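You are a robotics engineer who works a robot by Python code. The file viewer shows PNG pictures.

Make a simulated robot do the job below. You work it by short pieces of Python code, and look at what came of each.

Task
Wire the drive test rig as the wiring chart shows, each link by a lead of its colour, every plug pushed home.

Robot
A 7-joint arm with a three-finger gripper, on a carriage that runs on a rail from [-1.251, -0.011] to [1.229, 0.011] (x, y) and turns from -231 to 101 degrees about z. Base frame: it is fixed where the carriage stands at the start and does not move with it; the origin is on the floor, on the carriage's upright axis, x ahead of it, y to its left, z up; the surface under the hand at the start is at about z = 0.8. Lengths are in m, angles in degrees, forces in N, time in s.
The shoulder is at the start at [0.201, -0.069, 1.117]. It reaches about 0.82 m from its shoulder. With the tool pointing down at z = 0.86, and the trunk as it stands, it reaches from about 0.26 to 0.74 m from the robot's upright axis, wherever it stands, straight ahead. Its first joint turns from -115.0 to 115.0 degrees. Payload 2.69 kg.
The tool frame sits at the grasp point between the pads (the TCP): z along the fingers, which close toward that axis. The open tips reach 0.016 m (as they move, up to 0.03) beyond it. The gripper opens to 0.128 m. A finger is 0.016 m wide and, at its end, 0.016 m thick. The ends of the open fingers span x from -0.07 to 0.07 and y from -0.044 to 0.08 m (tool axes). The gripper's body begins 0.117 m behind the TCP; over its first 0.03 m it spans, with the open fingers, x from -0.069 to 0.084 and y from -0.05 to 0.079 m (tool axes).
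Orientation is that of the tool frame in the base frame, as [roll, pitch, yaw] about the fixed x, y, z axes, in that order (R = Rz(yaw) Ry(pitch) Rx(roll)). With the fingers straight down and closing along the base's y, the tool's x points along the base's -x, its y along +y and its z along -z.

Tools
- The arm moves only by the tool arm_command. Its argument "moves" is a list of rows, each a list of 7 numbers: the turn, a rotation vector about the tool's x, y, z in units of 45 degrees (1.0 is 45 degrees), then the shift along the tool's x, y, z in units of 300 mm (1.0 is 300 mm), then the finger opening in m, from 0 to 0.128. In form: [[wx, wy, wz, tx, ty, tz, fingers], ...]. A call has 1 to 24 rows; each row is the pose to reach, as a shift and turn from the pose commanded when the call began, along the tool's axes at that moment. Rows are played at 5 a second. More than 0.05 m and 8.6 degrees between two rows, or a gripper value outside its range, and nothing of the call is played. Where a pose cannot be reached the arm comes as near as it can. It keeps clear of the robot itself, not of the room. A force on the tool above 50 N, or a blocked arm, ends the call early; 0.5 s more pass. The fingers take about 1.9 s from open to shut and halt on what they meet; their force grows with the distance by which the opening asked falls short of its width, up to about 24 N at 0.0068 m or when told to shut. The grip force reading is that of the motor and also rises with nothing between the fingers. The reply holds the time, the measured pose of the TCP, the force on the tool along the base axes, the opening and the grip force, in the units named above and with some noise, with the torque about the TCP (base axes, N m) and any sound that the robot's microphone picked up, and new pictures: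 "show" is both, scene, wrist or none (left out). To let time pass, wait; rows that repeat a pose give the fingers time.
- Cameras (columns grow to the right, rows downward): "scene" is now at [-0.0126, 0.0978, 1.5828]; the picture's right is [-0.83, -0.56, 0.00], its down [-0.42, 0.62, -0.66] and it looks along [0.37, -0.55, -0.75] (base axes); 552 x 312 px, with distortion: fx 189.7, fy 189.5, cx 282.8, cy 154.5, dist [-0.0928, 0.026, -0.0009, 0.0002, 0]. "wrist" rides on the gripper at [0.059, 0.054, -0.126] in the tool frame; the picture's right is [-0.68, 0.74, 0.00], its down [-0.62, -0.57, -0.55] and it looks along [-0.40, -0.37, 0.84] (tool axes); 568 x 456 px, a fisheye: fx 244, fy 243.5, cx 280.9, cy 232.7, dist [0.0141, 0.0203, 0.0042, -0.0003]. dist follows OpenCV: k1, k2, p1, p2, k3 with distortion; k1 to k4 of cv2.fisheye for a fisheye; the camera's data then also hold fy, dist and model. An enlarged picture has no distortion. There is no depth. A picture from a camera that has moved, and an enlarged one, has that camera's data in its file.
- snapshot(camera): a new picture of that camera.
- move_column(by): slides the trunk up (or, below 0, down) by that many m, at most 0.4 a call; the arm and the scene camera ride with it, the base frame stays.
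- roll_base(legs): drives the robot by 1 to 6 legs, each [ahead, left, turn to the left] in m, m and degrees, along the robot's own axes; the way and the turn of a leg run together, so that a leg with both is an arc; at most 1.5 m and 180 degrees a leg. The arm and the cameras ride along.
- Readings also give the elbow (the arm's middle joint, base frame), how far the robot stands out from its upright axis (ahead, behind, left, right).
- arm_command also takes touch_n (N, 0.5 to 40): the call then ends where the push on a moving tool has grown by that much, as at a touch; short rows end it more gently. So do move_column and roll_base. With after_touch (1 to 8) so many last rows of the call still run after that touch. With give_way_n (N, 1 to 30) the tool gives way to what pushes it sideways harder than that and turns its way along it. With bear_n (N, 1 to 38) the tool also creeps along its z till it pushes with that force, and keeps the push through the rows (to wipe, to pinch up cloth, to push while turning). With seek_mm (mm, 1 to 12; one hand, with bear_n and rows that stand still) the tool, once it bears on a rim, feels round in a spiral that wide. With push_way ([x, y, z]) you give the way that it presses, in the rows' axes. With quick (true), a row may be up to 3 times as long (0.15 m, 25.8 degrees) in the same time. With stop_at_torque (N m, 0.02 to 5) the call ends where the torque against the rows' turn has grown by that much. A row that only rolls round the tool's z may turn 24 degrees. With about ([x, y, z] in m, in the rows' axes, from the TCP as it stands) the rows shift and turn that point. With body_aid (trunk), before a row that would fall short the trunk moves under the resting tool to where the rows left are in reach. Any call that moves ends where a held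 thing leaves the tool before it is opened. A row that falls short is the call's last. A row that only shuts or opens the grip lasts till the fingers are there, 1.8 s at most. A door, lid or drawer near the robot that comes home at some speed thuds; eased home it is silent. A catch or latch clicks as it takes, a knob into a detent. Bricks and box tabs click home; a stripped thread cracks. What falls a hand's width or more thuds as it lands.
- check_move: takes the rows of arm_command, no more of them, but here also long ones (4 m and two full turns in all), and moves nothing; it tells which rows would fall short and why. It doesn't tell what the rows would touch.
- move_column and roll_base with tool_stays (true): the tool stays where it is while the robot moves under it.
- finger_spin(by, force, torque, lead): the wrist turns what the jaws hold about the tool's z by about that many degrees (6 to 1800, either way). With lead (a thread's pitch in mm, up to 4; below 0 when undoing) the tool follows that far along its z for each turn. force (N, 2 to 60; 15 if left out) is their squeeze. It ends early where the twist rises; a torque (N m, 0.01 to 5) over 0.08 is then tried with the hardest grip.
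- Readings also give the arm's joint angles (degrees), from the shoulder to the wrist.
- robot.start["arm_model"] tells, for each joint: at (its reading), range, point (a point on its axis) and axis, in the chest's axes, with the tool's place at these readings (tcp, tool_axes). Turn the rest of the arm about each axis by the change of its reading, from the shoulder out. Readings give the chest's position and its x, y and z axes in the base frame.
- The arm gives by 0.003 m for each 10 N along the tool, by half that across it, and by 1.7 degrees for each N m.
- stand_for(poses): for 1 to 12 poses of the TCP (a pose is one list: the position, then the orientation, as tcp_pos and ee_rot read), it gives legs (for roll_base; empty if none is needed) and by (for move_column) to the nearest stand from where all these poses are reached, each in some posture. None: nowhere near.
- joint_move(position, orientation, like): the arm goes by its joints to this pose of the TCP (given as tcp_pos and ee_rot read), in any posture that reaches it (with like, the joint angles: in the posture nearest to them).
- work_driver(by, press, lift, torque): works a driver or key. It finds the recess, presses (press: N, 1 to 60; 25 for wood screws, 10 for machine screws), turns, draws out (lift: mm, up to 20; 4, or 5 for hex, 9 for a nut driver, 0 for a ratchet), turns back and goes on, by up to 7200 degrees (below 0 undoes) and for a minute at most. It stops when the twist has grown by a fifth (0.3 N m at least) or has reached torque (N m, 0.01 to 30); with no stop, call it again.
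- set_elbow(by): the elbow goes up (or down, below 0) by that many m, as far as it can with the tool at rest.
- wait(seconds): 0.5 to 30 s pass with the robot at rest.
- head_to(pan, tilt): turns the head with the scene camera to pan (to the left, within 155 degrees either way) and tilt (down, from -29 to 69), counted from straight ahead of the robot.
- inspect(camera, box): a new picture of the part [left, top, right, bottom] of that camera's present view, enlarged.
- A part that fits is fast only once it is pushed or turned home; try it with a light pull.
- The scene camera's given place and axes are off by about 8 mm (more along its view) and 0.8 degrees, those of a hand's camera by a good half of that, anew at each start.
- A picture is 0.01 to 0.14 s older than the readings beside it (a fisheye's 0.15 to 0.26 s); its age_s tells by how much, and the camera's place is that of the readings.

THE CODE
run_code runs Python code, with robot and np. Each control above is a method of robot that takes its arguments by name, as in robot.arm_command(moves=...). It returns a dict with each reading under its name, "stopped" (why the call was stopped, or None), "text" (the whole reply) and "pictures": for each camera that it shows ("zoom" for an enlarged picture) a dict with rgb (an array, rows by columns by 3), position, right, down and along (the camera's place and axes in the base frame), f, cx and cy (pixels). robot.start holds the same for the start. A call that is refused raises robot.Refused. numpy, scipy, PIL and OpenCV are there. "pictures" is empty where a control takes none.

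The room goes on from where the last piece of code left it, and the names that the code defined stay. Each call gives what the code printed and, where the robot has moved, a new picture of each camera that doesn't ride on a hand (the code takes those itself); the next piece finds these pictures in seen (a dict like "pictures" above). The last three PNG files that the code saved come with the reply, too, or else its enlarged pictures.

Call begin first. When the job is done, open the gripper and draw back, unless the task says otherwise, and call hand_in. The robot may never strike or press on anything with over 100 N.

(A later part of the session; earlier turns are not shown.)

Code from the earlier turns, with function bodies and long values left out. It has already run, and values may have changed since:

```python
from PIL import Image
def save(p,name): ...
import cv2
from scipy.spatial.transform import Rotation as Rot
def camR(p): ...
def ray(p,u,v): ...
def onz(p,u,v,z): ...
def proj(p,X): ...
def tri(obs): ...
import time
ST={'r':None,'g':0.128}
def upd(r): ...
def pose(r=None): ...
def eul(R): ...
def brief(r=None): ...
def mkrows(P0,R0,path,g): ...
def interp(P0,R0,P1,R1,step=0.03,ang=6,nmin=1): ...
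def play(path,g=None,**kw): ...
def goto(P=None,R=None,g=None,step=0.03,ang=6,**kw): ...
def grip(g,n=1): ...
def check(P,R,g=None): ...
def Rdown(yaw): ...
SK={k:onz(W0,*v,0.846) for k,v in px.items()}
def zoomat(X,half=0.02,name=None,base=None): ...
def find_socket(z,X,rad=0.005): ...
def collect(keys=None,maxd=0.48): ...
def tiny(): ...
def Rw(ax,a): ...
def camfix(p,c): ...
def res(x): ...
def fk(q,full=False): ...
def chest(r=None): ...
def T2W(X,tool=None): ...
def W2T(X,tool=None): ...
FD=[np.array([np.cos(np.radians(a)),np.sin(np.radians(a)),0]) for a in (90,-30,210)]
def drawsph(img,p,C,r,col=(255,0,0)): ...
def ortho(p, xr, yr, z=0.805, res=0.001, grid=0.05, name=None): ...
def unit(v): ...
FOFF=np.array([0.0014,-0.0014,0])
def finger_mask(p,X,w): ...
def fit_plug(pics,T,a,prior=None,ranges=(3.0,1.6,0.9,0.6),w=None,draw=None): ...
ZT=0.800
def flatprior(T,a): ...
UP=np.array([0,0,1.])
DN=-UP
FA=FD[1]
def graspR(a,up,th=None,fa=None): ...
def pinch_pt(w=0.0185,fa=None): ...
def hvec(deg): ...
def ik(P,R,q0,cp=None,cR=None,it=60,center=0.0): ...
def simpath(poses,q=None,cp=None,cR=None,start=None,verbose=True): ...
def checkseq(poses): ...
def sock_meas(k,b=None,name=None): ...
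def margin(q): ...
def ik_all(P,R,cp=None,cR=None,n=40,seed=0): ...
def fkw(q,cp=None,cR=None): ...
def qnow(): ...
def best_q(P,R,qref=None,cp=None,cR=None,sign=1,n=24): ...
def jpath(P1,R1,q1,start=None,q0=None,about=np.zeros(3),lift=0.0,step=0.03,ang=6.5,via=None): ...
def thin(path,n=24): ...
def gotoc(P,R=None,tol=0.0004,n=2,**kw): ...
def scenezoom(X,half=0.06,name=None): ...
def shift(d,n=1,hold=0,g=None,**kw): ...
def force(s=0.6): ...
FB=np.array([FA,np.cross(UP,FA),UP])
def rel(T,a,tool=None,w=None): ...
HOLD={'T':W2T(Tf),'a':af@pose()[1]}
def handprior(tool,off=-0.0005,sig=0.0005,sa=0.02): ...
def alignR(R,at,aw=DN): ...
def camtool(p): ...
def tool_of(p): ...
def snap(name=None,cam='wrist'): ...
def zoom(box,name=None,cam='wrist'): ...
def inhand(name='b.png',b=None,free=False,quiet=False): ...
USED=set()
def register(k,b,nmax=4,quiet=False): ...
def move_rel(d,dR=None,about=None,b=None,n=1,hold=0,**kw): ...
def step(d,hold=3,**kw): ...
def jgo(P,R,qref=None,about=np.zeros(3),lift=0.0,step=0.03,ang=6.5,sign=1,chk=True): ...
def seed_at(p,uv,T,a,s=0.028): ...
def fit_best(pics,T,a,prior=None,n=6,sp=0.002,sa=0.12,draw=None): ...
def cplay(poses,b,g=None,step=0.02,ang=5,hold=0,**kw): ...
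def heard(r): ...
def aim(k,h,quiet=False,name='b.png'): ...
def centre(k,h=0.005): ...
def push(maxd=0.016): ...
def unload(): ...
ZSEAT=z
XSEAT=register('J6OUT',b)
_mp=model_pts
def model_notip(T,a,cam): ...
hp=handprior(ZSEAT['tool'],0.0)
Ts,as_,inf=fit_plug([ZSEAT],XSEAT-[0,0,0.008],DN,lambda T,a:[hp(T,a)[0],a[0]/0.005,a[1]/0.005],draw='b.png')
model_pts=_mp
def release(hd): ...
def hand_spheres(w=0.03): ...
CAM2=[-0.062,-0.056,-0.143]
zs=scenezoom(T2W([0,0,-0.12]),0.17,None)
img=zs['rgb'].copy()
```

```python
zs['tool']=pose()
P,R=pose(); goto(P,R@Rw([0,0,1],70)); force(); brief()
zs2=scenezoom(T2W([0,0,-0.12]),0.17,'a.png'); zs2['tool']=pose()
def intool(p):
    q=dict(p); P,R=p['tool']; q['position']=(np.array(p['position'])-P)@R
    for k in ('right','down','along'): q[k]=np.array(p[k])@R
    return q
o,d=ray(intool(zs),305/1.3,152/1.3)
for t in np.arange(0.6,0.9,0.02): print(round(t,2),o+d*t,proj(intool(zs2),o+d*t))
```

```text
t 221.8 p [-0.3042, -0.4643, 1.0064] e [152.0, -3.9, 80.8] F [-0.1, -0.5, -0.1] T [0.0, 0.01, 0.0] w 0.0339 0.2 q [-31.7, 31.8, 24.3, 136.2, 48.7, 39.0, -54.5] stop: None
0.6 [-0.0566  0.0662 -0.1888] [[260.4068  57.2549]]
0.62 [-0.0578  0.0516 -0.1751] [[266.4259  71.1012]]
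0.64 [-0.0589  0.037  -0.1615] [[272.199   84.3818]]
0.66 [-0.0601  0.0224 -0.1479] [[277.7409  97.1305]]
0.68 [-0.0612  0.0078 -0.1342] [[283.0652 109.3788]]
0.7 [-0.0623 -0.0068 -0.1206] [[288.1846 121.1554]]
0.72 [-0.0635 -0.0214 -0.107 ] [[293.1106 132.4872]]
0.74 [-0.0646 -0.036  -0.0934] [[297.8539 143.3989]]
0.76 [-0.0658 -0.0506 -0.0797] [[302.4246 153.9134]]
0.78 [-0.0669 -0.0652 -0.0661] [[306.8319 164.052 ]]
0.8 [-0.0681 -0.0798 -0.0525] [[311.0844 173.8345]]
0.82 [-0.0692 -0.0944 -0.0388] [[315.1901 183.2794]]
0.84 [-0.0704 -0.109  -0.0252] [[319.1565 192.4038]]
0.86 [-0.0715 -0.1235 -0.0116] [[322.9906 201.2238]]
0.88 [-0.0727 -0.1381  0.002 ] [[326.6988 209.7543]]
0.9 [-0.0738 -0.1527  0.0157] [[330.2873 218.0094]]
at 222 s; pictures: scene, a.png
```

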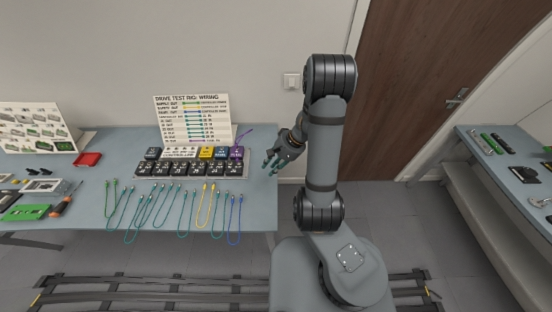

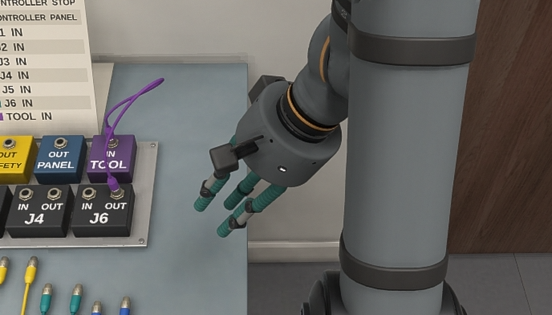

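```python
CAM2=[-0.058,0.027,-0.155]
def clearance(P,R,w=0.03,skip_tips=False,plugs=True):
    S=hand_spheres(w)
    if skip_tips: S=S[S[:,2]<-0.03]
    C=S[:,:3]@R.T+P; r=S[:,3]; out={}
    def box(lo,hi):
        d=np.maximum(np.maximum(np.array(lo)-C,C-np.array(hi)),0); return (np.linalg.norm(d,axis=1)-r).min()
    out['table']=box([-0.325,-0.97,0.70],[1.4,-0.262,0.80])
    out['rig']=min(box([-0.146,-0.716,0.8],[0.436,-0.537,0.845]),box([-0.172,-0.735,0.8],[0.462,-0.52,0.805]))
    n=unit([0,0.231,0.211]); dd=(C-[0,-0.735,0.8])@n-r; m=(C[:,0]>-0.12)&(C[:,0]<0.42)&(C[:,2]<1.12)
    out['chart']=dd[m].min() if m.any() else 1
    if plugs and USED: out['plugs']=min(box(SK[k]-[0.007,0.007,0],SK[k]+[0.007,0.007,0.037]) for k in USED)
    k=min(out,key=out.get); return out[k],k
def pathclear(path,w=0.03,skip_tips=False):
    c=[clearance(P,R,w,skip_tips) for P,R in path]; i=int(np.argmin([x[0] for x in c])); return round(c[i][0],3),c[i][1],i
def base_x(): return ST['r']['robot x, y, heading'][0]
def chest_at(x):
    cp,cR=chest(); cp=cp.copy(); cp[1]+=(x-cp[0])*0.009; cp[0]=x; return cp,cR
def base_to(x,stay=False):
    d=x-base_x()
    if abs(d)<0.012: return
    kw=dict(tool_stays=True) if stay else {}
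    r=upd(robot.roll_base(legs=[[0,float(d),0]],**kw)); print('base',r['robot x, y, heading'],r['stopped']); force(0.5)
def jgo(P,R,qref=None,about=np.zeros(3),lift=0.0,step=0.03,ang=6.5,sign=1,minclear=0.02):
    P=np.array(P,float); q=best_q(P,R,qref,sign=sign)
    if q is None: print('no IK'); return None
    path=jpath(P,R,q,about=about,lift=lift,step=step,ang=ang)
    qs,w=simpath(path,verbose=False); c=pathclear(path,ST['r']['gripper_width'])
    print('jgo n',len(path),'q',np.round(qs[-1]),'err',round(w,4),'margin',round(min(margin(x) for x in qs)),'clear',c,'ymin',round(min(p[0][1] for p in path),3))
    if w>0.003 or c[0]<minclear: print('not played'); return None
    return play(path)
def travel(dx=-0.12,yaw=110):
    return jgo([base_x()+dx,-0.45,1.06],Rw([1,0,0],10)@Rdown(yaw))
def turnpath(start,Ht,Ha,Tend,hd,branch=0,zmid=None,via=None,step=0.02,ang=5.5,roll=None):
    """carry a held plug to tip-down at Tend; its axis stays in one upright plane while the hand rolls about it"""
    P0,R0=start; T0=P0+R0@Ht; a0=R0@Ha
    Rend=alignR(graspR(DN,-hvec(hd)),Ha); Rp=alignR(R0,Ha)
    M=Rend@Rp.T; ro=np.degrees(np.arctan2(M[1,0],M[0,0]))+360*branch
    rv=Rot.from_matrix(Rp@R0.T).as_rotvec()
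    pts=[T0]+([np.array(v,float) for v in via] if via else [])+[np.array(Tend,float)]
    pts=np.array(pts); cum=np.r_[0,np.cumsum(np.linalg.norm(np.diff(pts,axis=0),axis=1))]; cum/=cum[-1]
    out=[]; last=start
    for t in np.linspace(0,1,301)[1:]:
        s=min(1,t/0.8)
        R=Rot.from_rotvec(rv*s).as_matrix()@R0@Rot.from_rotvec(-Ha*np.radians(ro)*s).as_matrix()
        T=np.array([np.interp(t,cum,pts[:,i]) for i in range(3)]); P=T-R@Ht
        if t==1 or np.linalg.norm(P-last[0])>step or np.degrees(Rot.from_matrix(last[1].T@R).magnitude())>ang:
            out.append((P,R)); last=(P,R)
    return out,ro
def evalpath(path,start,q0,cp=None,cR=None):
    qs,w=simpath(path,q=q0,cp=cp,cR=cR,start=start,verbose=False)
    return round(min(margin(x) for x in qs)) if w<0.002 else -99,qs
def nominal_hold(th=28):
    at=np.cos(np.radians(th))*UP+np.sin(np.radians(th))*FA; return pinch_pt()+at*0.03,at
def survey(T,a,k,xs,hds,th=28):
    Rg=graspR(a,UP,th); Pg=T-a*0.03-Rg@pinch_pt(); Ht,Ha=nominal_hold(th); st=(Pg+[0,0,0.06],Rg)
    for x in xs:
        cp,cR=chest_at(x); sg=np.sign(x-Pg[0])
        q=best_q(*st,qref=np.array([15*sg,50*sg,70,90,0,70,0.]),cp=cp,cR=cR,n=12)
        if q is None: print(x,'no pick'); continue
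        res=[]
        for hd in hds:
            for br in (-1,0,1):
                path,ro=turnpath(st,Ht,Ha,SK[k]+[0,0,0.02],hd,br,step=0.05,ang=12)
                if abs(ro)>260: continue
                m,qs=evalpath(path,st,q,cp,cR)
                if m>0: res.append((hd,br,round(ro),m))
        print(x,np.round(q),round(margin(q)),res)
travel(); base_to(0.2)
survey(np.array([-0.112,-0.43,0.807]),np.array([0,-1.,0]),'PANEL',[0.15,0.22],[-60,-75,-90])
```

```text
jgo n 11 q [ -3.  27.  17. 119. -22.  62. -58.] err 0.0 margin 10 clear (np.float64(0.176), 'table', 0) ymin -0.463
base [0.1982, 0.0006, -90.6] None
0.15 [  8.  99.  76. 121.  63.  68.  -8.] 26 [(-60, 1, 210, 16), (-75, 1, 195, 14), (-90, 1, 180, 4)]
0.22 [ 15.  89.  76. 110.  59.  71.   4.] 37 [(-60, 1, 210, 19), (-75, 1, 195, 21), (-90, 1, 180, 8)]
at 229 s; pictures: scene
```

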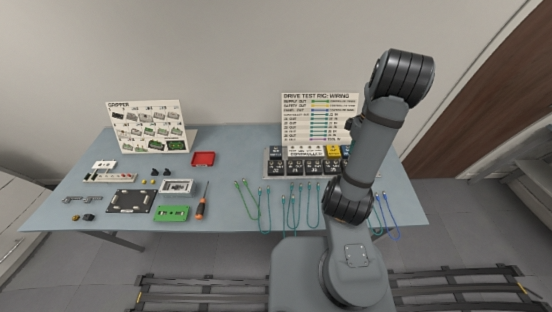

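```python
def survey(T,a,k,xs,hds,th=28,signs=(1,),up=UP):
    Rg=graspR(a,up,th); Pg=T-a*0.03-Rg@pinch_pt(); Ht,Ha=nominal_hold(th); st=(Pg+[0,0,0.06],Rg)
    for x in xs:
      for sign in signs:
        cp,cR=chest_at(x); sg=np.sign(x-Pg[0])
        q=best_q(*st,qref=np.array([15*sg,50*sg,70,90,0,70*sign,0.]),cp=cp,cR=cR,n=12,sign=sign)
        if q is None: print(x,'no pick'); continue
        res=[]
        for hd in hds:
            for br in (-1,0,1):
                path,ro=turnpath(st,Ht,Ha,SK[k]+[0,0,0.02],hd,br,step=0.05,ang=12)
                if abs(ro)>260: continue
                m,qs=evalpath(path,st,q,cp,cR)
                if m>0: res.append((hd,br,round(ro),m,np.round(qs[-1][4:]).tolist()))
        print(x,sign,np.round(q),round(margin(q)),res)
t=time.time()
survey(np.array([-0.112,-0.43,0.807]),np.array([0,-1.,0]),'PANEL',[0.22],[-50,-70,-90],signs=(-1,))
survey(np.array([-0.112,-0.43,0.807]),np.array([0,-1.,0]),'PANEL',[-0.35,-0.42],[-90,-110],signs=(1,-1))
survey(np.array([0.05,-0.48,0.807]),np.array([0,-1.,0]),'SAFETY',[-0.2,-0.28],[-90,-110,-130],signs=(1,))
print(time.time()-t)
```

```text
0.22 -1 [  19.   84.   76.  113.  -80.  -71. -140.] 32 [(-50, 0, -140, 31, [-126.0, -50.0, 121.0]), (-70, 0, -160, 18, [-115.0, -29.0, 116.0]), (-90, 0, -180, 3, [-90.0, -13.0, 104.0])]
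-0.35 1 [  -4. -107.   76.  123.  -99.   67.   33.] 24 []
-0.35 -1 [-21. -92.  79. 132. 111. -65. -97.] 15 [(-90, 0, -180, 9, [137.0, -25.0, -62.0]), (-110, -1, -200, 9, [154.0, -48.0, -47.0])]
-0.42 1 [-16. -91.  76. 115. -98.  70.  22.] 32 [(-110, -1, -200, 1, [-49.0, 68.0, 90.0])]
-0.42 -1 [ -30.  -77.   77.  123.  113.  -69. -109.] 24 [(-90, 0, -180, 10, [154.0, -38.0, -70.0])]
-0.2 1 [  -2.  -96.   76.  122. -112.   72.   30.] 25 []
-0.28 1 [ -13.  -84.   76.  110. -107.   72.   16.] 37 []
34.112196922302246
at 229 s; pictures: none, as the robot has not moved
```

```python
def pregrasp(T,a,th=28,up=UP,h=0.07,w=0.026,minclear=0.02,lift=0.0):
    a=unit(a); Rg=graspR(a,up,th); Pg=np.array(T)-a*0.030-Rg@pinch_pt(w)
    if abs(ST['g']-w)>0.001: grip(w)
    sg=np.sign(base_x()-Pg[0])
    r=jgo(Pg+unit(up)*h,Rg,minclear=minclear,lift=lift); force(0.6); return r
def look(T,a,prior=flatprior,name='b.png',n=5,sp=0.002,sa=0.08):
    b=snap(); z=zoomat(np.array(T)-unit(a)*0.022,0.035,None,b)
    T2,a2,inf=fit_best([z],np.array(T,float),unit(a),prior,n=n,sp=sp,sa=sa,draw=name); print('plug',T2,a2,inf,'moved',np.round((T2-T)*1e3,1))
    return T2,a2,b
base_to(0.22)
T,a=np.array([-0.112,-0.429,0.8073]),np.array([0,-1.,0])
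pregrasp(T,a); brief(); T,a,b=look(T,a); save(b,'a.png')
```

```text
base [0.2192, -0.0002, -90.7] None
jgo n 34 q [ 25.  77.  73. 119.  64.  70.  -4.] err 0.0002 margin 28 clear (np.float64(0.069), 'table', 33) ymin -0.442
t 239.2 p [-0.1131, -0.3817, 0.8969] e [-137.0, -49.7, -140.6] F [0.5, -0.4, 0.4] T [0.01, -0.01, -0.01] w 0.0257 0.0 q [26.3, 76.5, 73.1, 120.0, 64.2, 69.9, -4.1] stop: None
plug [-0.1098 -0.4305  0.808 ] [ 0.0538 -0.9985  0.0088] {'n': 85, 'inl': 82, 'med': 0.045} moved [ 2.2 -1.5  0.7]
at 239 s; pictures: scene, b.png, a.png
```

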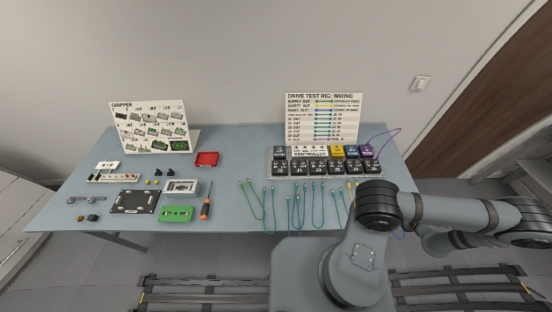

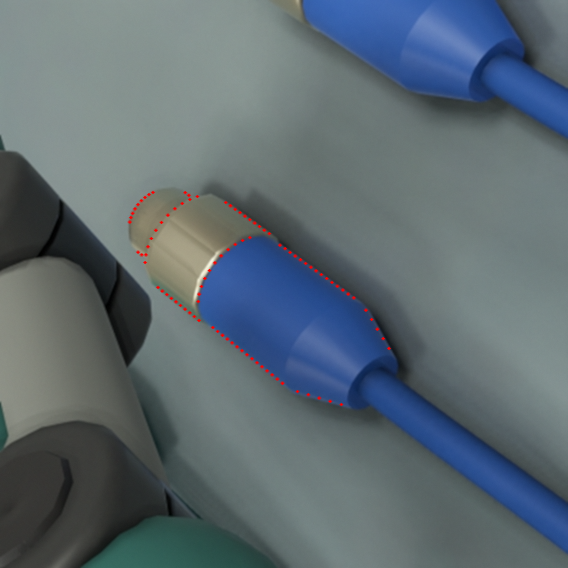

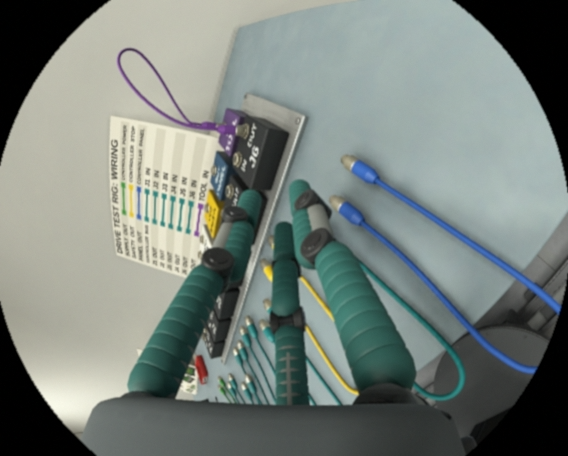

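```python
def flatprior(T,a): return [((T-a*0.02)[2]-(ZT+0.0073))/0.001,a[2]/0.015]
def descend(T,a,b,th=28,s=0.030,up=UP):
    w=ST['g']; Rg=graspR(a,up,th); Pg=T-a*s-Rg@pinch_pt(w); u=unit(up-a*(up@a))
    cplay([(Pg+u*0.035,Rg),(Pg+u*0.018,Rg)],b,step=0.015,touch_n=6)
    if ST['r']['stopped']: brief(); return False
    r=move_rel(-u*0.019,n=12,touch_n=3.5); st=r['stopped']; force(0.5)
    b=snap(); z=zoomat(T-a*0.022,0.03,None,b)
    T2,a2,inf=fit_plug([z],T,a,lambda T_,a_:[((T_-a_*0.02)[2]-(T-a*0.02)[2])/0.001,(a_[2]-a[2])/0.015],draw='b.png')
    print('touch:',st and st[:18],ST['r']['force'],rel(T2,a2,b['tool']),inf)
    HOLD['T']=W2T(T2,b['tool']); HOLD['a']=a2@b['tool'][1]; HOLD['w']=w
    return bool(st)
def close_on_table(press=0.0012):
    w=ST['g']; shift([0,0,-press],hold=1)
    shift([0,0,-0.001],g=0.019,hold=1); r=shift([0,0,-0.001],g=0.0,hold=3); print('closed',r['gripper_width'],r['gripper_force'],r['force'])
    HOLD['T']=HOLD['T']+pinch_pt()-pinch_pt(w)+FA*0.001
def lift_check(d=0.03):
    shift([0,0,d],n=max(3,int(d/0.008))); force(0.5); brief(); b=snap(); inhand('b.png',b); return b
T,a,b=look(T,a,flatprior,n=1)
if descend(T,a,b): 
    close_on_table(); b=lift_check(); save(b,'a.png')
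```

```text
plug [-0.1104 -0.4294  0.8093] [ 0.0557 -0.9984  0.0081] {'n': 85, 'inl': 83, 'med': 0.028} moved [-0.6  1.1  1.3]
touch: stopped in row 12: [0.5, 1.3, 0.2] pinch 31.5 mm from tip, axis offset (A,side,z) [-2.5 -1.4  1.4] mm, theta 28.5, side angle 0.4 {'n': 53, 'inl': 50, 'med': 0.012}
closed 0.018 23.0 [0.5, -0.7, 5.9]
t 248.6 p [-0.1125, -0.3843, 0.8568] e [-136.2, -50.2, -138.3] F [-0.1, -0.1, -0.6] T [0.0, 0.0, -0.01] w 0.018 23.7 q [28.7, 72.8, 81.7, 111.0, 62.0, 70.3, -3.6] stop: None
pinch 29.7 mm from tip, axis offset (A,side,z) [-1.9 -0.   1. ] mm, theta 28.2, side angle 0.3 {'n': 45, 'inl': 43, 'med': 0.023}
at 249 s; pictures: scene, b.png, a.png
```

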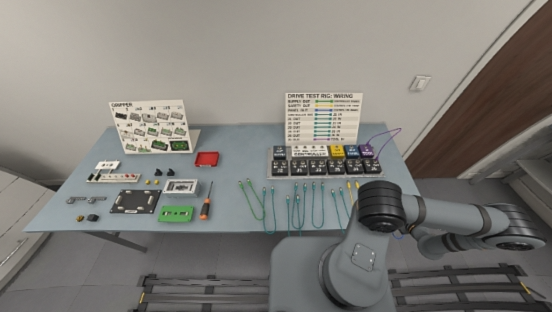

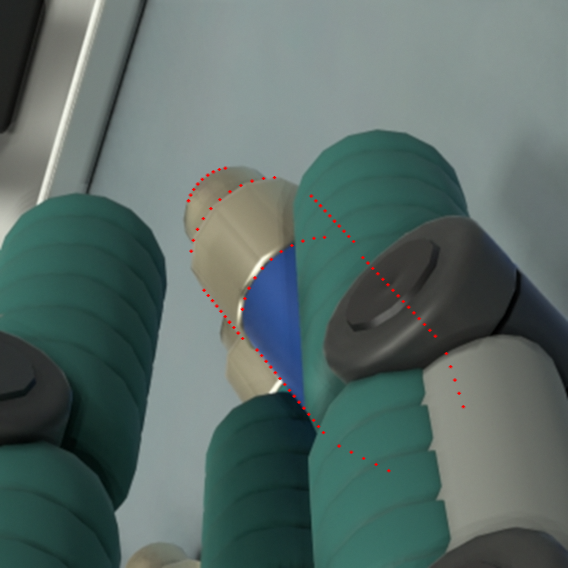

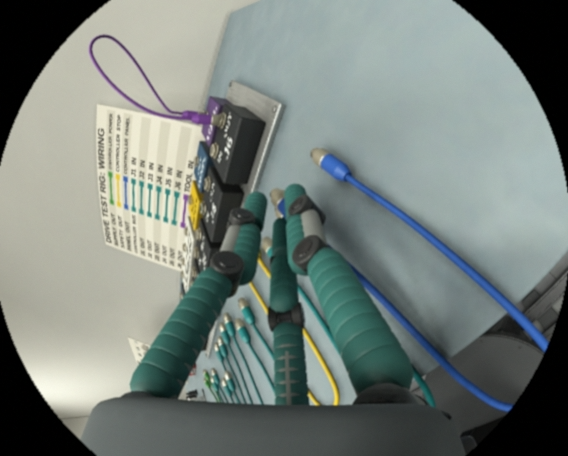

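```python
ZT=0.8012
def plan_carry(k,hd,via,branch=None,h=0.022):
    b=ST['b']; st=b['tool']; best=None
    for br in ((-1,0,1) if branch is None else (branch,)):
        path,ro=turnpath(st,HOLD['T'],HOLD['a'],SK[k]+[0,0,h],hd,br,via=via)
        if abs(ro)>270: continue
        m,qs=evalpath(path,st,qnow()); c=pathclear(path,0.019)
        print('branch',br,'roll',round(ro),'margin',m,'n',len(path),'clear',c,np.round(qs[-1]))
        if best is None or m>best[0]: best=(m,path)
    return best
def playfrom(path,start,i0=0,i1=None,**kw):
    P0,R0=start if i0==0 else path[i0-1]; seg=path[i0:i1]
    for i in range(0,len(seg),16):
        ch=seg[i:i+16]; r=upd(robot.arm_command(moves=mkrows(P0,R0,ch,ST['g']),**kw))
        if r['stopped']: print('STOPPED',r['stopped']); return False
        e=np.linalg.norm(pose()[0]-ch[-1][0])
        if e>0.008: print('off path by',e); print(r['text']); return False
        P0,R0=ch[-1]
    return True
st=b['tool']
m,path=plan_carry('PANEL',-68,[[-0.105,-0.44,0.885],[-0.04,-0.56,0.895],[-0.018,-0.68,0.885]])
if m>12:
    h=len(path)*2//3; playfrom(path,st,0,h); force(0.5); brief(); b=snap('a.png'); scenezoom([-0.12,-0.48,0.83],0.25,'c.png')
```

```text
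branch 0 roll -161 margin -99 n 34 clear (np.float64(0.034), 'rig', 33) [ 17.  16.  58.  89.  48.  32. 172.]
branch 1 roll 199 margin 16 n 38 clear (np.float64(0.034), 'rig', 37) [  5.  32.  60.  83.  40.  37. -82.]
t 255.3 p [-0.0279, -0.5331, 0.9303] e [138.6, 31.0, 12.3] F [0.0, 0.2, -0.2] T [0.02, -0.02, -0.02] w 0.018 23.5 q [-44.7, 105.0, 57.8, 114.5, 117.9, 52.0, -138.5] stop: None
at 256 s; pictures: scene, a.png, c.png
```

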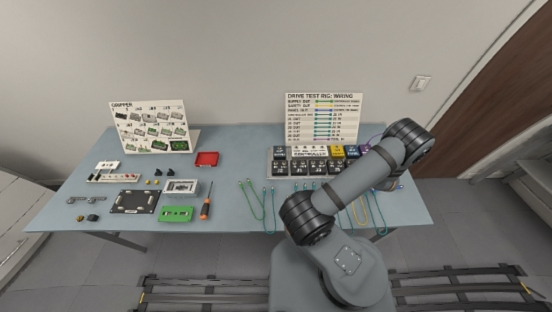

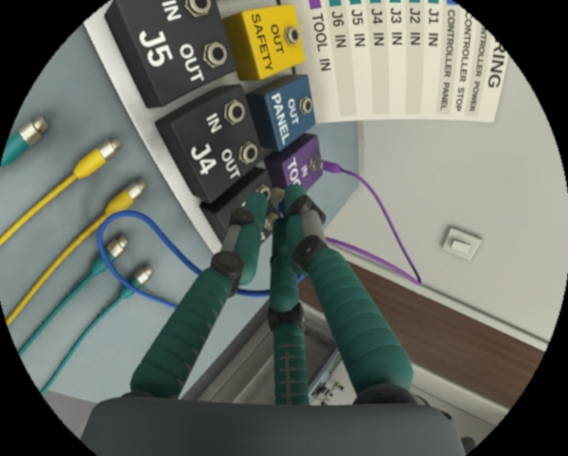

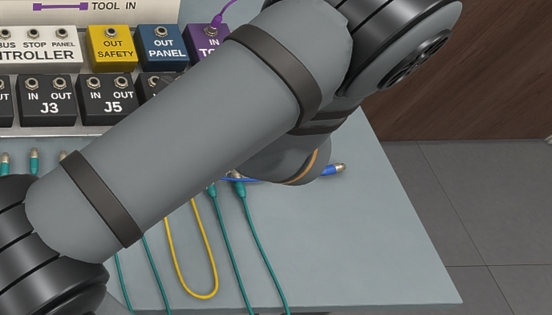

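```python
rest=path[h:]; c=robot.check_move(moves=mkrows(*path[h-1],rest,0.0))['text']; print(c)
if 'every row' in c:
    playfrom(path,st,h); force(0.5); brief(); b=snap('a.png'); inhand('b.png',b); scenezoom([-0.12,-0.52,0.83],0.25,'c.png')
```

```text
every row is in reach
t 262.1 p [-0.0199, -0.6787, 0.9174] e [165.3, 24.1, 78.8] F [-0.2, -0.5, -0.1] T [-0.01, 0.0, -0.04] w 0.018 23.6 q [5.1, 32.1, 59.8, 82.7, 39.6, 37.5, -81.0] stop: None
pinch 29.7 mm from tip, axis offset (A,side,z) [-2.  -0.   1.1] mm, theta 28.3, side angle 0.9 {'n': 45, 'inl': 45, 'med': 0.017}
at 262 s; pictures: scene, a.png, b.png, c.png
```

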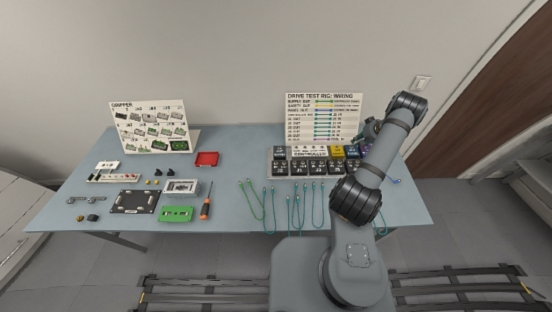

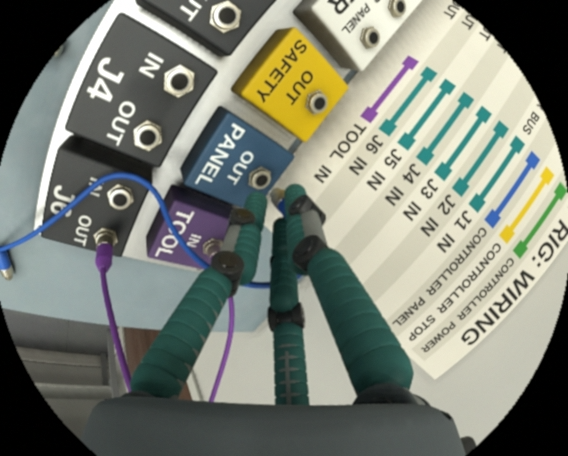

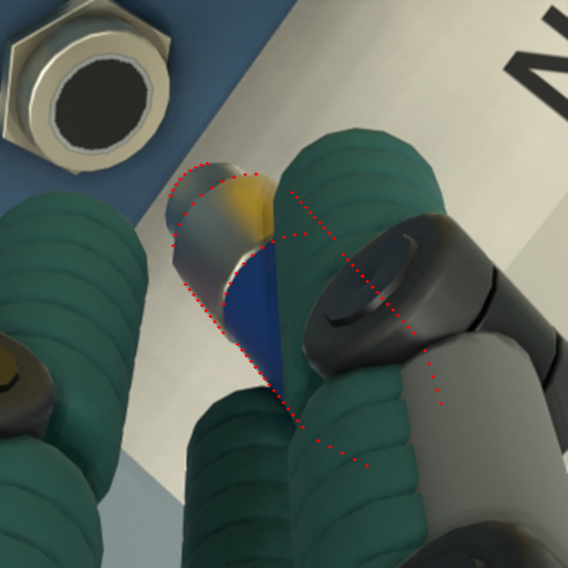

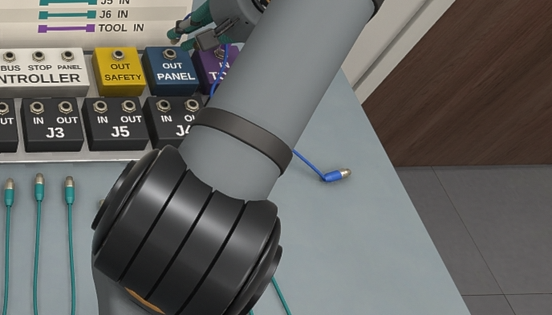

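```python
def insert(k,h=0.018):
    e=centre(k,h)
    if e is None: print('not centred'); return False
    move_rel([-e[0],-e[1],-(h+e[2]-0.003)],n=4,touch_n=5.0)
    if ST['r']['stopped']: print('early touch'); brief(); return False
    r=move_rel([0,0,-0.008],n=11,touch_n=4.0); print('touch',(r['stopped'] or '')[:18],r['force'])
    ok,r=push()
    if not ok: print('NO SNAP'); unload(); b=snap(); zoomat(SK[k]+[0,0,0.012],0.028,'b.png',b); return False
    unload(); r=move_rel([0,0,0.0018],hold=3); print('pull',r.get('mean force')); move_rel([0,0,-0.0016])
    b=snap(); zoomat(SK[k]+[0,0,0.012],0.028,'b.png',b); USED.add(k)
    return True
if insert('PANEL'):
    release(-68); move_rel([0.02,0.06,0.05],n=4); force(); b=snap('a.png')
```

```text
pinch 29.6 mm from tip, axis offset (A,side,z) [-2.  -0.   1.1] mm, theta 28.3, side angle 0.9 {'n': 45, 'inl': 45, 'med': 0.023}
reg ['PANEL', 'SAFETY', 'J4OUT', 'J4IN'] d [-1.03  0.28  0.39] res 0.7
tip error mm [ 1.9  -0.71  5.69] tilt [0.5 0.5] {'n': 45, 'inl': 45, 'med': 0.023}
tip error mm [-0.29 -0.68 -0.08] tilt [0.6 0.7] {'n': 44, 'inl': 44, 'med': 0.033}
tip error mm [ 0.36  0.56 -0.09] tilt [0.2 0.1] {'n': 43, 'inl': 43, 'med': 0.019}
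tip error mm [0.45 0.37 0.31] tilt [0.2 0.1] {'n': 45, 'inl': 45, 'med': 0.016}
not centred
at 267 s; pictures: scene, b.png
```

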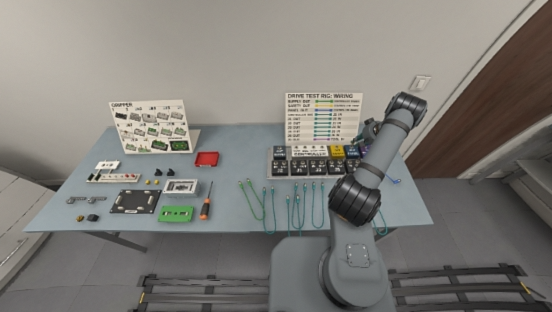

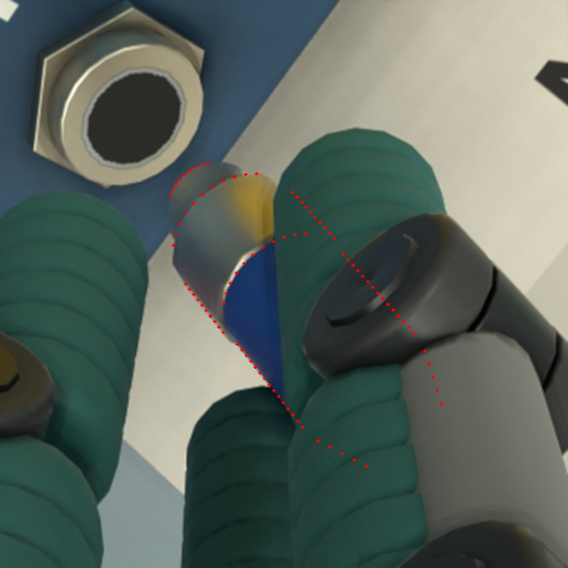

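```python
def centre(k,h=0.018,tol=0.0007):
    for i in range(5):
        e,a,X,T=aim(k,h,quiet=i>0)
        tilt=np.degrees(np.linalg.norm(a[:2]))
        if np.linalg.norm(e[:2])<tol and abs(e[2])<0.002 and tilt<1.6: return -e
        move_rel(e,alignR(np.eye(3),a) if tilt>1.1 else None,HOLD['T'],n=2)
        force(0.5)
    return None
if insert('PANEL'):
    release(-68); move_rel([0.02,0.06,0.05],n=4); force(); b=snap('a.png')
```

```text
pinch 29.7 mm from tip, axis offset (A,side,z) [-2.  -0.   1.1] mm, theta 28.3, side angle 1.0 {'n': 44, 'inl': 44, 'med': 0.025}
reg ['PANEL', 'SAFETY', 'J4OUT', 'J4IN'] d [-1.32  0.32  0.11] res 0.8
tip error mm [ 0.42 -0.67 -0.76] tilt [0.1 0.2] {'n': 44, 'inl': 44, 'med': 0.025}
tip error mm [-0.45  0.29  0.31] tilt [0.1 0.2] {'n': 45, 'inl': 45, 'med': 0.019}
touch stopped in row 9:  [0.7, -0.3, 0.7]
push [0.6, 0.8, 9.8] [-0.18, -0.15, 0.03] [] 
   10 [1.66, 0.71, 8.68] [-0.13, -0.17, 0.03] 0.018 ['heard: snap']
   12 [0.47, 1.06, 11.49] [-0.18, -0.1, 0.07] 0.018 []
   14 [1.27, 2.82, 14.42] [-0.24, -0.19, 0.05] 0.018 []
unloaded [3.9 0.8 0. ]
pull [3.08, -0.65, -2.96]
t 288.0 p [-0.0443, -0.6279, 0.9565] e [165.9, 24.9, 79.2] F [-1.1, -1.0, 1.3] T [0.01, 0.01, 0.02] w 0.0338 0.0 q [4.2, 40.2, 50.5, 93.2, 39.9, 39.9, -89.8] stop: None
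at 290 s; pictures: scene, b.png, a.png
```

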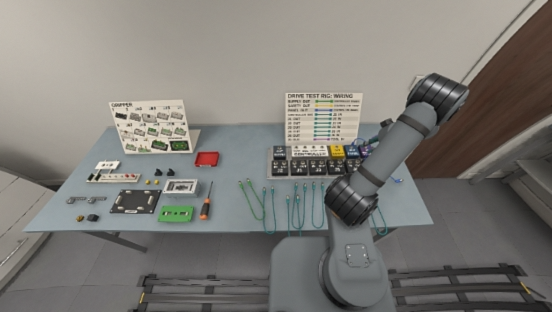

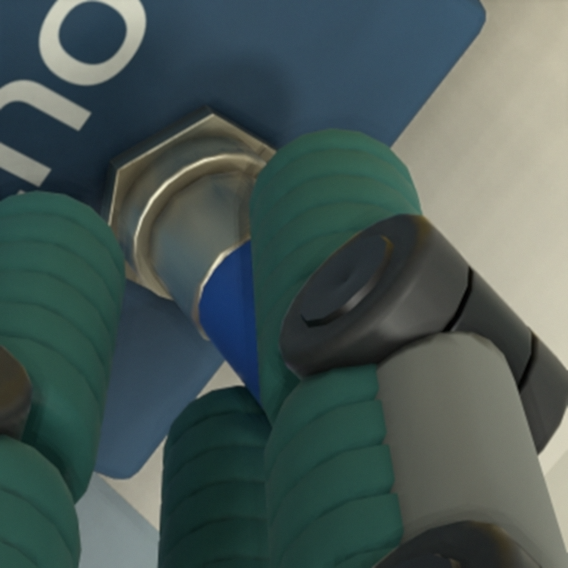

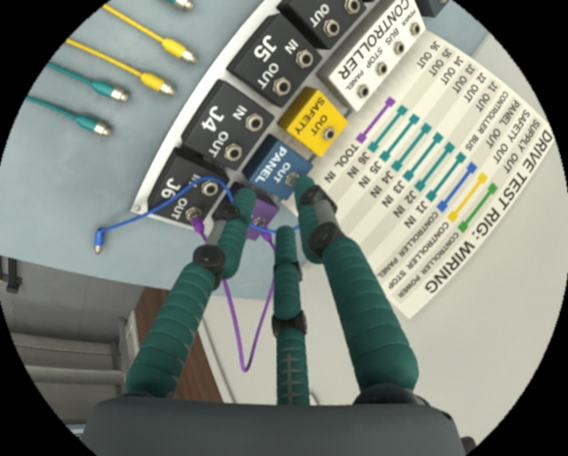

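```python
def click_plug(p,tip,rear,z=None):
    z=ZT+0.0073 if z is None else z
    A=onz(p,*tip,z); B=onz(p,*rear,z); a=unit(A-B); return (A+B)/2+a*0.022,a
T,a=click_plug(b,(98,252),(100,229)); print(T,a)
T,a,b=look(T,a,flatprior,n=8,sp=0.003,sa=0.15)
ortho(b,(-0.33,0.12),(-0.75,-0.35),name='a.png')
```

```text
[-0.2599 -0.4984  0.8085] [-0.9852 -0.1716  0.    ]
plug [-0.2614 -0.4985  0.8091] [-0.9853 -0.1699  0.0148] {'n': 90, 'inl': 86, 'med': 0.025} moved [-1.5 -0.2  0.6]
at 290 s; pictures: b.png, a.png
```

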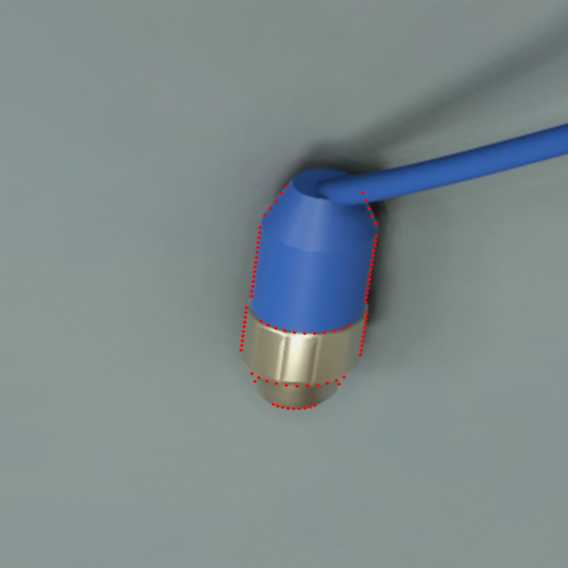

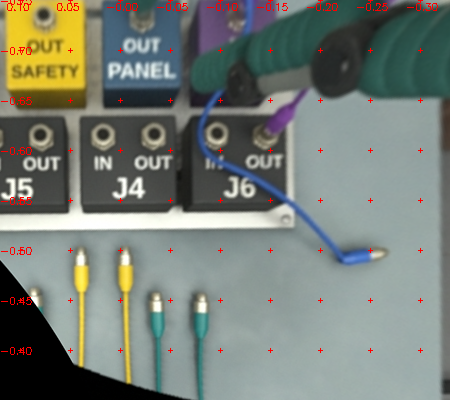

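```python
survey(T,a,'CPANEL',[-0.1,0.0,0.12],[-40,-60,-90,-120],signs=(1,))
Rg=graspR(a,UP,28); Pg=T-a*0.03-Rg@pinch_pt(); print(clearance(Pg+[0,0,0.004],Rg,0.026,True), eul(Rg))
```

```text
-0.1 1 [  -8.  -20.   76.  120. -101.   70.   29.] 27 [(-90, 0, -100, 7, [-80.0, 17.0, 129.0]), (-120, 0, -130, 11, [-56.0, 44.0, 120.0])]
0.0 1 [  11.  -27.   77.  123. -116.   74.   32.] 24 [(-90, 0, -100, 1, [-112.0, 14.0, 157.0]), (-120, 0, -130, 5, [-69.0, 32.0, 134.0])]
0.12 1 [  17.   -9.   77.  123. -141.   84.   25.] 23 []
(np.float64(0.017107715327754704), 'table') [-135.7274  -50.4071  138.1085]
at 290 s; pictures: none, as the robot has not moved
```

```python
jgo([-0.02,-0.47,1.04],Rw([1,0,0],10)@Rdown(100))
base_to(-0.08)
pregrasp(T,a); brief(); T,a,b=look(T,a,flatprior); save(b,'a.png')
```

```text
jgo n 7 q [  4.  31.  31. 100. -25.  67. -61.] err 0.0 margin 34 clear (np.float64(0.126), 'rig', 0) ymin -0.552
base [-0.0754, -0.0004, -90.9] None
jgo n 15 q [ -21.    7.   75.  124. -117.   75.   30.] err 0.0 margin 23 clear (np.float64(0.06), 'rig', 14) ymin -0.49
t 299.5 p [-0.2161, -0.4902, 0.8953] e [-135.9, -50.4, 138.1] F [0.0, 0.1, -0.6] T [0.03, 0.02, 0.04] w 0.0255 0.2 q [-19.2, 3.9, 74.6, 123.7, -115.4, 73.9, 30.0] stop: None
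plug [-0.2602 -0.4985  0.8093] [-0.9852 -0.1712  0.0066] {'n': 92, 'inl': 89, 'med': 0.026} moved [ 1.2 -0.   0.3]
at 300 s; pictures: scene, b.png, a.png
```

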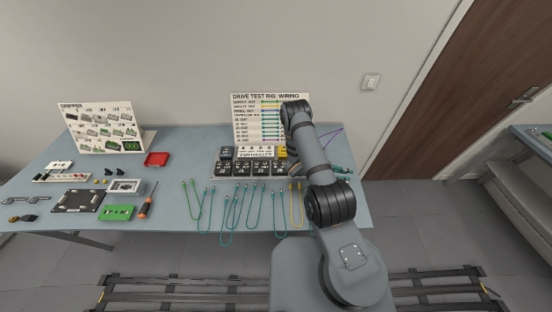

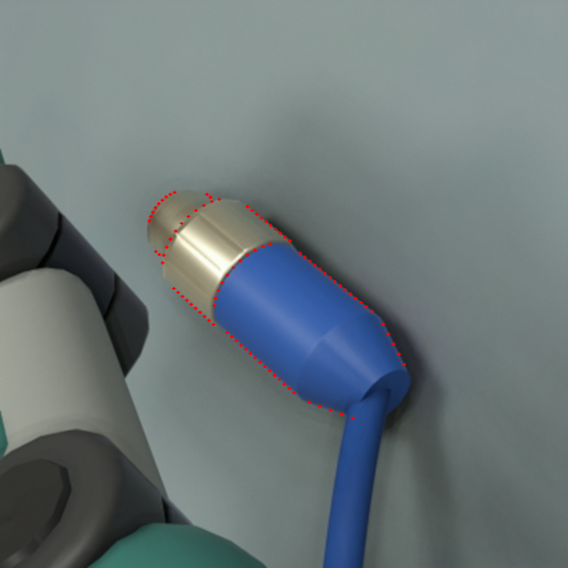

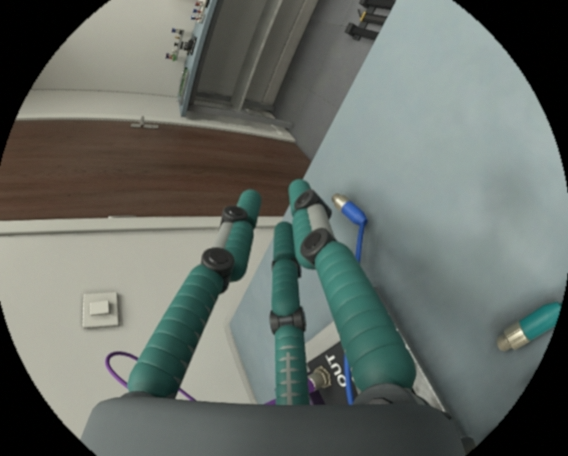

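```python
ok=descend(T,a,b); print(ok); b=snap('a.png')
```

```text
touch: stopped in row 12: [-0.3, 0.0, -0.2] pinch 29.9 mm from tip, axis offset (A,side,z) [-1.1  1.2  0.6] mm, theta 28.1, side angle -0.1 {'n': 52, 'inl': 50, 'med': 0.017}
True
at 305 s; pictures: scene, b.png, a.png
```

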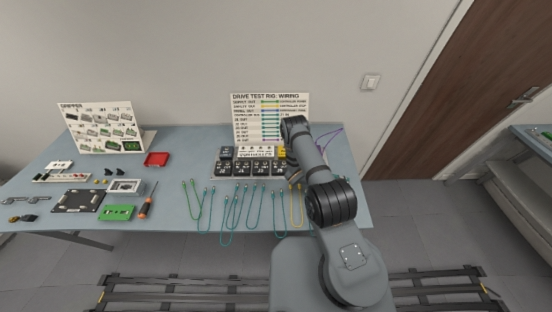

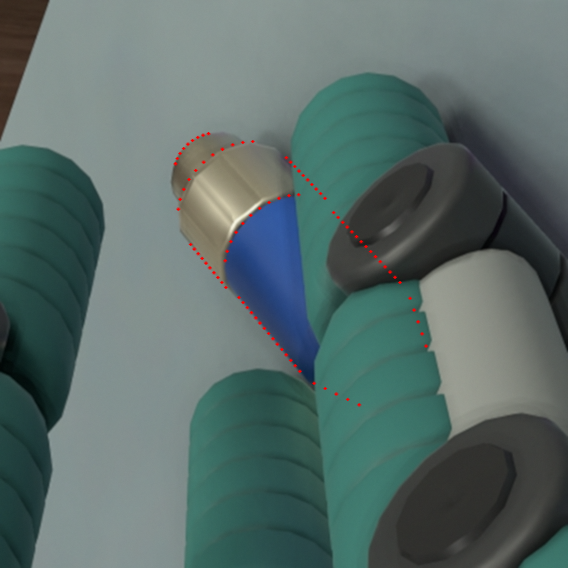

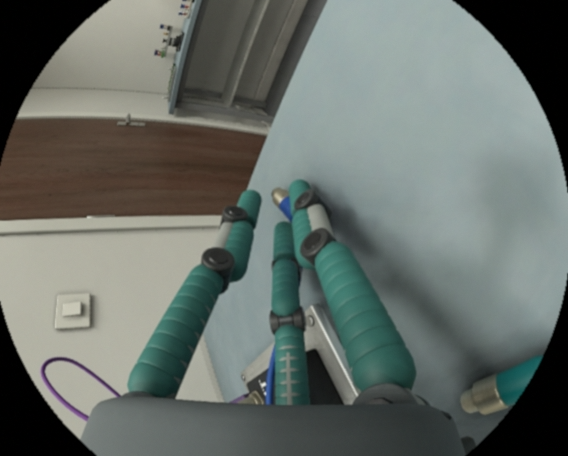

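```python
close_on_table(); b=lift_check(0.04)
def jcarry(k,hd,via,h=0.022,frac=0.8,Tend=None):
    st=ST['b']['tool']; P0,R0=st; Ht,Ha=HOLD['T'],HOLD['a']
    R1=alignR(graspR(DN,-hvec(hd)),Ha); Tend=SK[k]+[0,0,h] if Tend is None else np.array(Tend,float); P1=Tend-R1@Ht
    q0=qnow(); q1=best_q(P1,R1)
    if q1 is None: print('no IK at end'); return None
    pts=np.array([P0+R0@Ht]+[np.array(v,float) for v in via]+[Tend]); cum=np.r_[0,np.cumsum(np.linalg.norm(np.diff(pts,axis=0),axis=1))]; cum/=cum[-1]
    cR=chest()[1]; e0=Rot.from_matrix((cR@fk(q0)[1]).T@R0).as_rotvec(); e1=Rot.from_matrix((cR@fk(q1)[1]).T@R1).as_rotvec()
    out=[]; last=st
    for t in np.linspace(0,1,301)[1:]:
        s=min(1,t/frac); R=Rot.from_matrix(cR@fk(q0+(q1-q0)*s)[1]@Rot.from_rotvec(e0*(1-s)+e1*s).as_matrix()).as_matrix()
        T=np.array([np.interp(t,cum,pts[:,i]) for i in range(3)]); P=T-R@Ht
        if t==1 or np.linalg.norm(P-last[0])>0.02 or np.degrees(Rot.from_matrix(last[1].T@R).magnitude())>5.5:
            out.append((P,R)); last=(P,R)
    m,qs=evalpath(out,st,q0); print('hd',hd,'margin',m,'n',len(out),'clear',pathclear(out,0.019),np.round(qs[-1]))
    print('  plug axis',[np.round(R@Ha,1).tolist() for P,R in thin(out,6)])
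    return m,out
st=b['tool']
for hd in (-100,-120): m,path=jcarry('CPANEL',hd,[[-0.22,-0.49,0.89],[-0.03,-0.50,0.90],[0.12,-0.58,0.895],[0.15,-0.68,0.885]])
```

```text
closed 0.0186 23.1 [-0.4, 0.3, 4.7]
t 309.3 p [-0.2148, -0.4893, 0.8672] e [-136.3, -50.2, 138.7] F [-0.3, 1.2, -0.6] T [0.01, -0.04, -0.02] w 0.0186 23.8 q [-18.1, 2.3, 80.5, 119.2, -115.9, 73.7, 31.6] stop: None
pinch 32.3 mm from tip, axis offset (A,side,z) [-2.4 -0.2  1.2] mm, theta 28.1, side angle -4.8 {'n': 48, 'inl': 47, 'med': 0.025}
hd -100 margin -99 n 30 clear (np.float64(0.037), 'rig', 29) [-10. -24.  54.  99. -83.  18. 145.]
  plug axis [[-1.0, -0.2, -0.0], [-1.0, 0.0, -0.2], [-0.8, 0.1, -0.6], [-0.5, 0.1, -0.9], [-0.0, -0.0, -1.0], [-0.0, -0.0, -1.0]]
hd -120 margin -99 n 32 clear (np.float64(0.037), 'rig', 31) [-37.   8.  57.  90. -66.  29. 135.]
  plug axis [[-1.0, -0.2, 0.0], [-1.0, 0.0, -0.2], [-0.9, 0.2, -0.5], [-0.5, 0.2, -0.8], [-0.1, 0.0, -1.0], [0.0, 0.0, -1.0]]
at 309 s; pictures: scene, b.png
```

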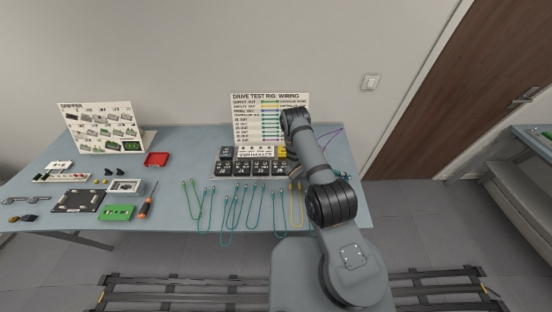

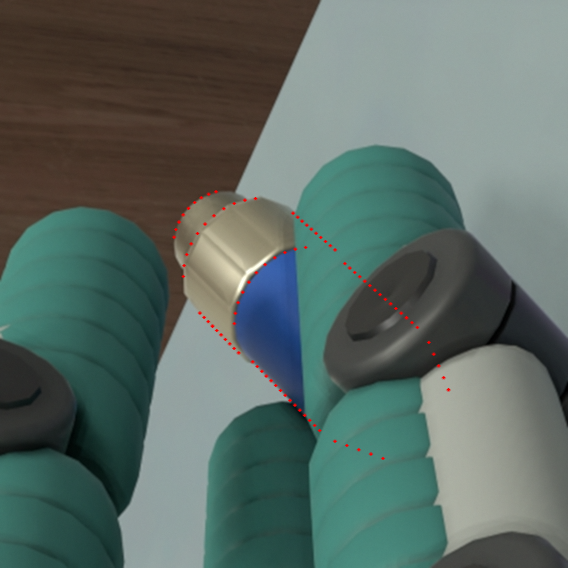

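```python
z=HOLD['z']; tool=z['tool']; Tw=T2W(HOLD['T'],tool); aw=tool[1]@HOLD['a']
for sa in (0.02,0.05,0.3):
    T_,a_,inf=fit_plug([z],Tw,aw,handprior(tool,0,0.0005,sa)); print(sa,rel(T_,a_,tool),inf)
q=qnow(); P0,R0=st
for P,R in path:
    q,e=ik(P,R,q); print(np.round(q),round(e,4),np.round(P-R[:,2]*0.28,2))
```

```text
0.02 pinch 32.3 mm from tip, axis offset (A,side,z) [-2.3 -0.2  1.2] mm, theta 28.1, side angle -4.8 {'n': 48, 'inl': 47, 'med': 0.027}
0.05 pinch 32.0 mm from tip, axis offset (A,side,z) [-2.1 -0.   1.1] mm, theta 28.0, side angle -5.2 {'n': 48, 'inl': 47, 'med': 0.025}
0.3 pinch 31.9 mm from tip, axis offset (A,side,z) [-2.   0.1  1.1] mm, theta 27.9, side angle -5.3 {'n': 49, 'inl': 48, 'med': 0.025}
[ -20.    3.   78.  122. -114.   72.   37.] 0.0 [ 0.04 -0.44  1.01]
[ -21.    3.   74.  124. -113.   71.   43.] 0.0 [ 0.05 -0.44  1.03]
[ -23.    4.   71.  127. -111.   69.   48.] 0.0 [ 0.06 -0.44  1.04]
[ -24.    4.   68.  129. -109.   67.   53.] 0.0 [ 0.07 -0.44  1.06]
[ -26.    4.   66.  128. -107.   66.   57.] 0.0 [ 0.08 -0.44  1.06]
[ -28.    5.   65.  128. -104.   64.   62.] 0.0 [ 0.09 -0.44  1.07]
[ -30.    5.   63.  128. -102.   62.   66.] 0.0 [ 0.1  -0.44  1.08]
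[ -31.    5.   61.  128. -100.   61.   70.] 0.0 [ 0.12 -0.44  1.09]
[-33.   5.  59. 127. -98.  59.  74.] 0.0 [ 0.13 -0.44  1.09]
[-34.   6.  58. 127. -96.  58.  79.] 0.0 [ 0.14 -0.44  1.1 ]
[-36.   6.  56. 127. -94.  56.  83.] 0.0 [ 0.15 -0.43  1.11]
[-37.   6.  54. 127. -92.  55.  87.] 0.0 [ 0.15 -0.43  1.12]
[-38.   6.  53. 127. -90.  53.  92.] 0.0 [ 0.16 -0.43  1.13]
[-39.   6.  51. 127. -89.  52.  97.] 0.0 [ 0.17 -0.43  1.14]
[-40.   6.  49. 128. -88.  50. 102.] 0.0 [ 0.18 -0.42  1.14]
[-41.   6.  48. 127. -87.  49. 106.] 0.0 [ 0.18 -0.43  1.15]
[-41.   7.  47. 126. -86.  47. 111.] 0.0 [ 0.19 -0.43  1.16]
[-41.   7.  46. 125. -85.  45. 115.] 0.0 [ 0.19 -0.43  1.16]
[-42.   7.  45. 125. -85.  43. 120.] 0.0 [ 0.19 -0.43  1.17]
[-42.   7.  44. 124. -85.  41. 126.] 0.0 [ 0.19 -0.44  1.17]
[-42.   7.  44. 123. -86.  39. 132.] 0.0 [ 0.2  -0.44  1.18]
[-42.   8.  43. 123. -86.  37. 138.] 0.0 [ 0.2  -0.44  1.18]
[-42.   8.  43. 123. -88.  35. 145.] 0.0 [ 0.2  -0.44  1.19]
[-42.   8.  42. 123. -90.  32. 153.] 0.0 [ 0.2  -0.44  1.19]
[-42.   8.  42. 122. -93.  30. 161.] 0.0001 [ 0.19 -0.44  1.19]
[-41.   8.  42. 122. -98.  27. 171.] 0.0001 [ 0.19 -0.45  1.19]
[-45.  17.  44. 118. -99.  24. 172.] 0.0029 [ 0.19 -0.46  1.19]
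[-44.  15.  46. 113. -91.  25. 164.] 0.0001 [ 0.19 -0.48  1.19]
[-42.  13.  48. 107. -83.  25. 154.] 0.0001 [ 0.2  -0.5   1.18]
[-40.  11.  50. 101. -75.  27. 145.] 0.0 [ 0.2  -0.52  1.18]
[-38.   9.  54.  95. -68.  28. 138.] 0.0 [ 0.21 -0.54  1.18]
[-37.   8.  57.  90. -66.  29. 135.] 0.0 [ 0.21 -0.55  1.17]
at 309 s; pictures: none, as the robot has not moved
```

```python
def handprior(tool,off=0.0,sig=0.0005,sa=0.08):
    def pr(T,a):
        Tt=W2T(T,tool); at=a@tool[1]; c=pinch_pt(); s=(Tt-c)@at
        return [(FB[1]@(Tt-at*s-c)-off)/sig,(FB[1]@at)/sa]
    return pr
b=snap(); inhand('b.png',b); st=b['tool']; opts={}
for hd in (-120,-135):
    for fr in (0.95,1.0):
        opts[hd,fr]=jcarry('CPANEL',hd,[[-0.22,-0.49,0.89],[-0.05,-0.51,0.895],[0.08,-0.60,0.89],[0.14,-0.68,0.885]],frac=fr)
```

```text
pinch 32.1 mm from tip, axis offset (A,side,z) [-2.1  0.   1.1] mm, theta 27.8, side angle -5.3 {'n': 50, 'inl': 49, 'med': 0.026}
hd -120 margin 16 n 27 clear (np.float64(0.036), 'rig', 26) [-38.  10.  57.  90. -66.  28. 135.]
  plug axis [[-1.0, -0.2, -0.0], [-1.0, -0.0, -0.1], [-0.9, 0.2, -0.4], [-0.7, 0.2, -0.7], [-0.3, 0.1, -0.9], [-0.0, 0.0, -1.0]]
hd -120 margin 18 n 28 clear (np.float64(0.036), 'rig', 27) [-40.  12.  57.  90. -66.  28. 134.]
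  plug axis [[-1.0, -0.2, -0.0], [-1.0, -0.0, -0.1], [-0.9, 0.2, -0.4], [-0.7, 0.2, -0.7], [-0.3, 0.1, -0.9], [-0.0, 0.0, -1.0]]
hd -135 margin 21 n 30 clear (np.float64(0.036), 'rig', 29) [-40.   9.  62.  77. -56.  43. 131.]
  plug axis [[-1.0, -0.2, 0.0], [-1.0, 0.1, -0.1], [-0.9, 0.2, -0.4], [-0.7, 0.3, -0.7], [-0.3, 0.1, -0.9], [0.0, -0.0, -1.0]]
hd -135 margin 21 n 28 clear (np.float64(0.036), 'rig', 27) [-41.  10.  62.  77. -56.  43. 130.]
  plug axis [[-1.0, -0.2, 0.0], [-1.0, 0.0, -0.1], [-0.9, 0.2, -0.4], [-0.7, 0.3, -0.7], [-0.3, 0.1, -0.9], [0.0, -0.0, -1.0]]
at 309 s; pictures: b.png
```

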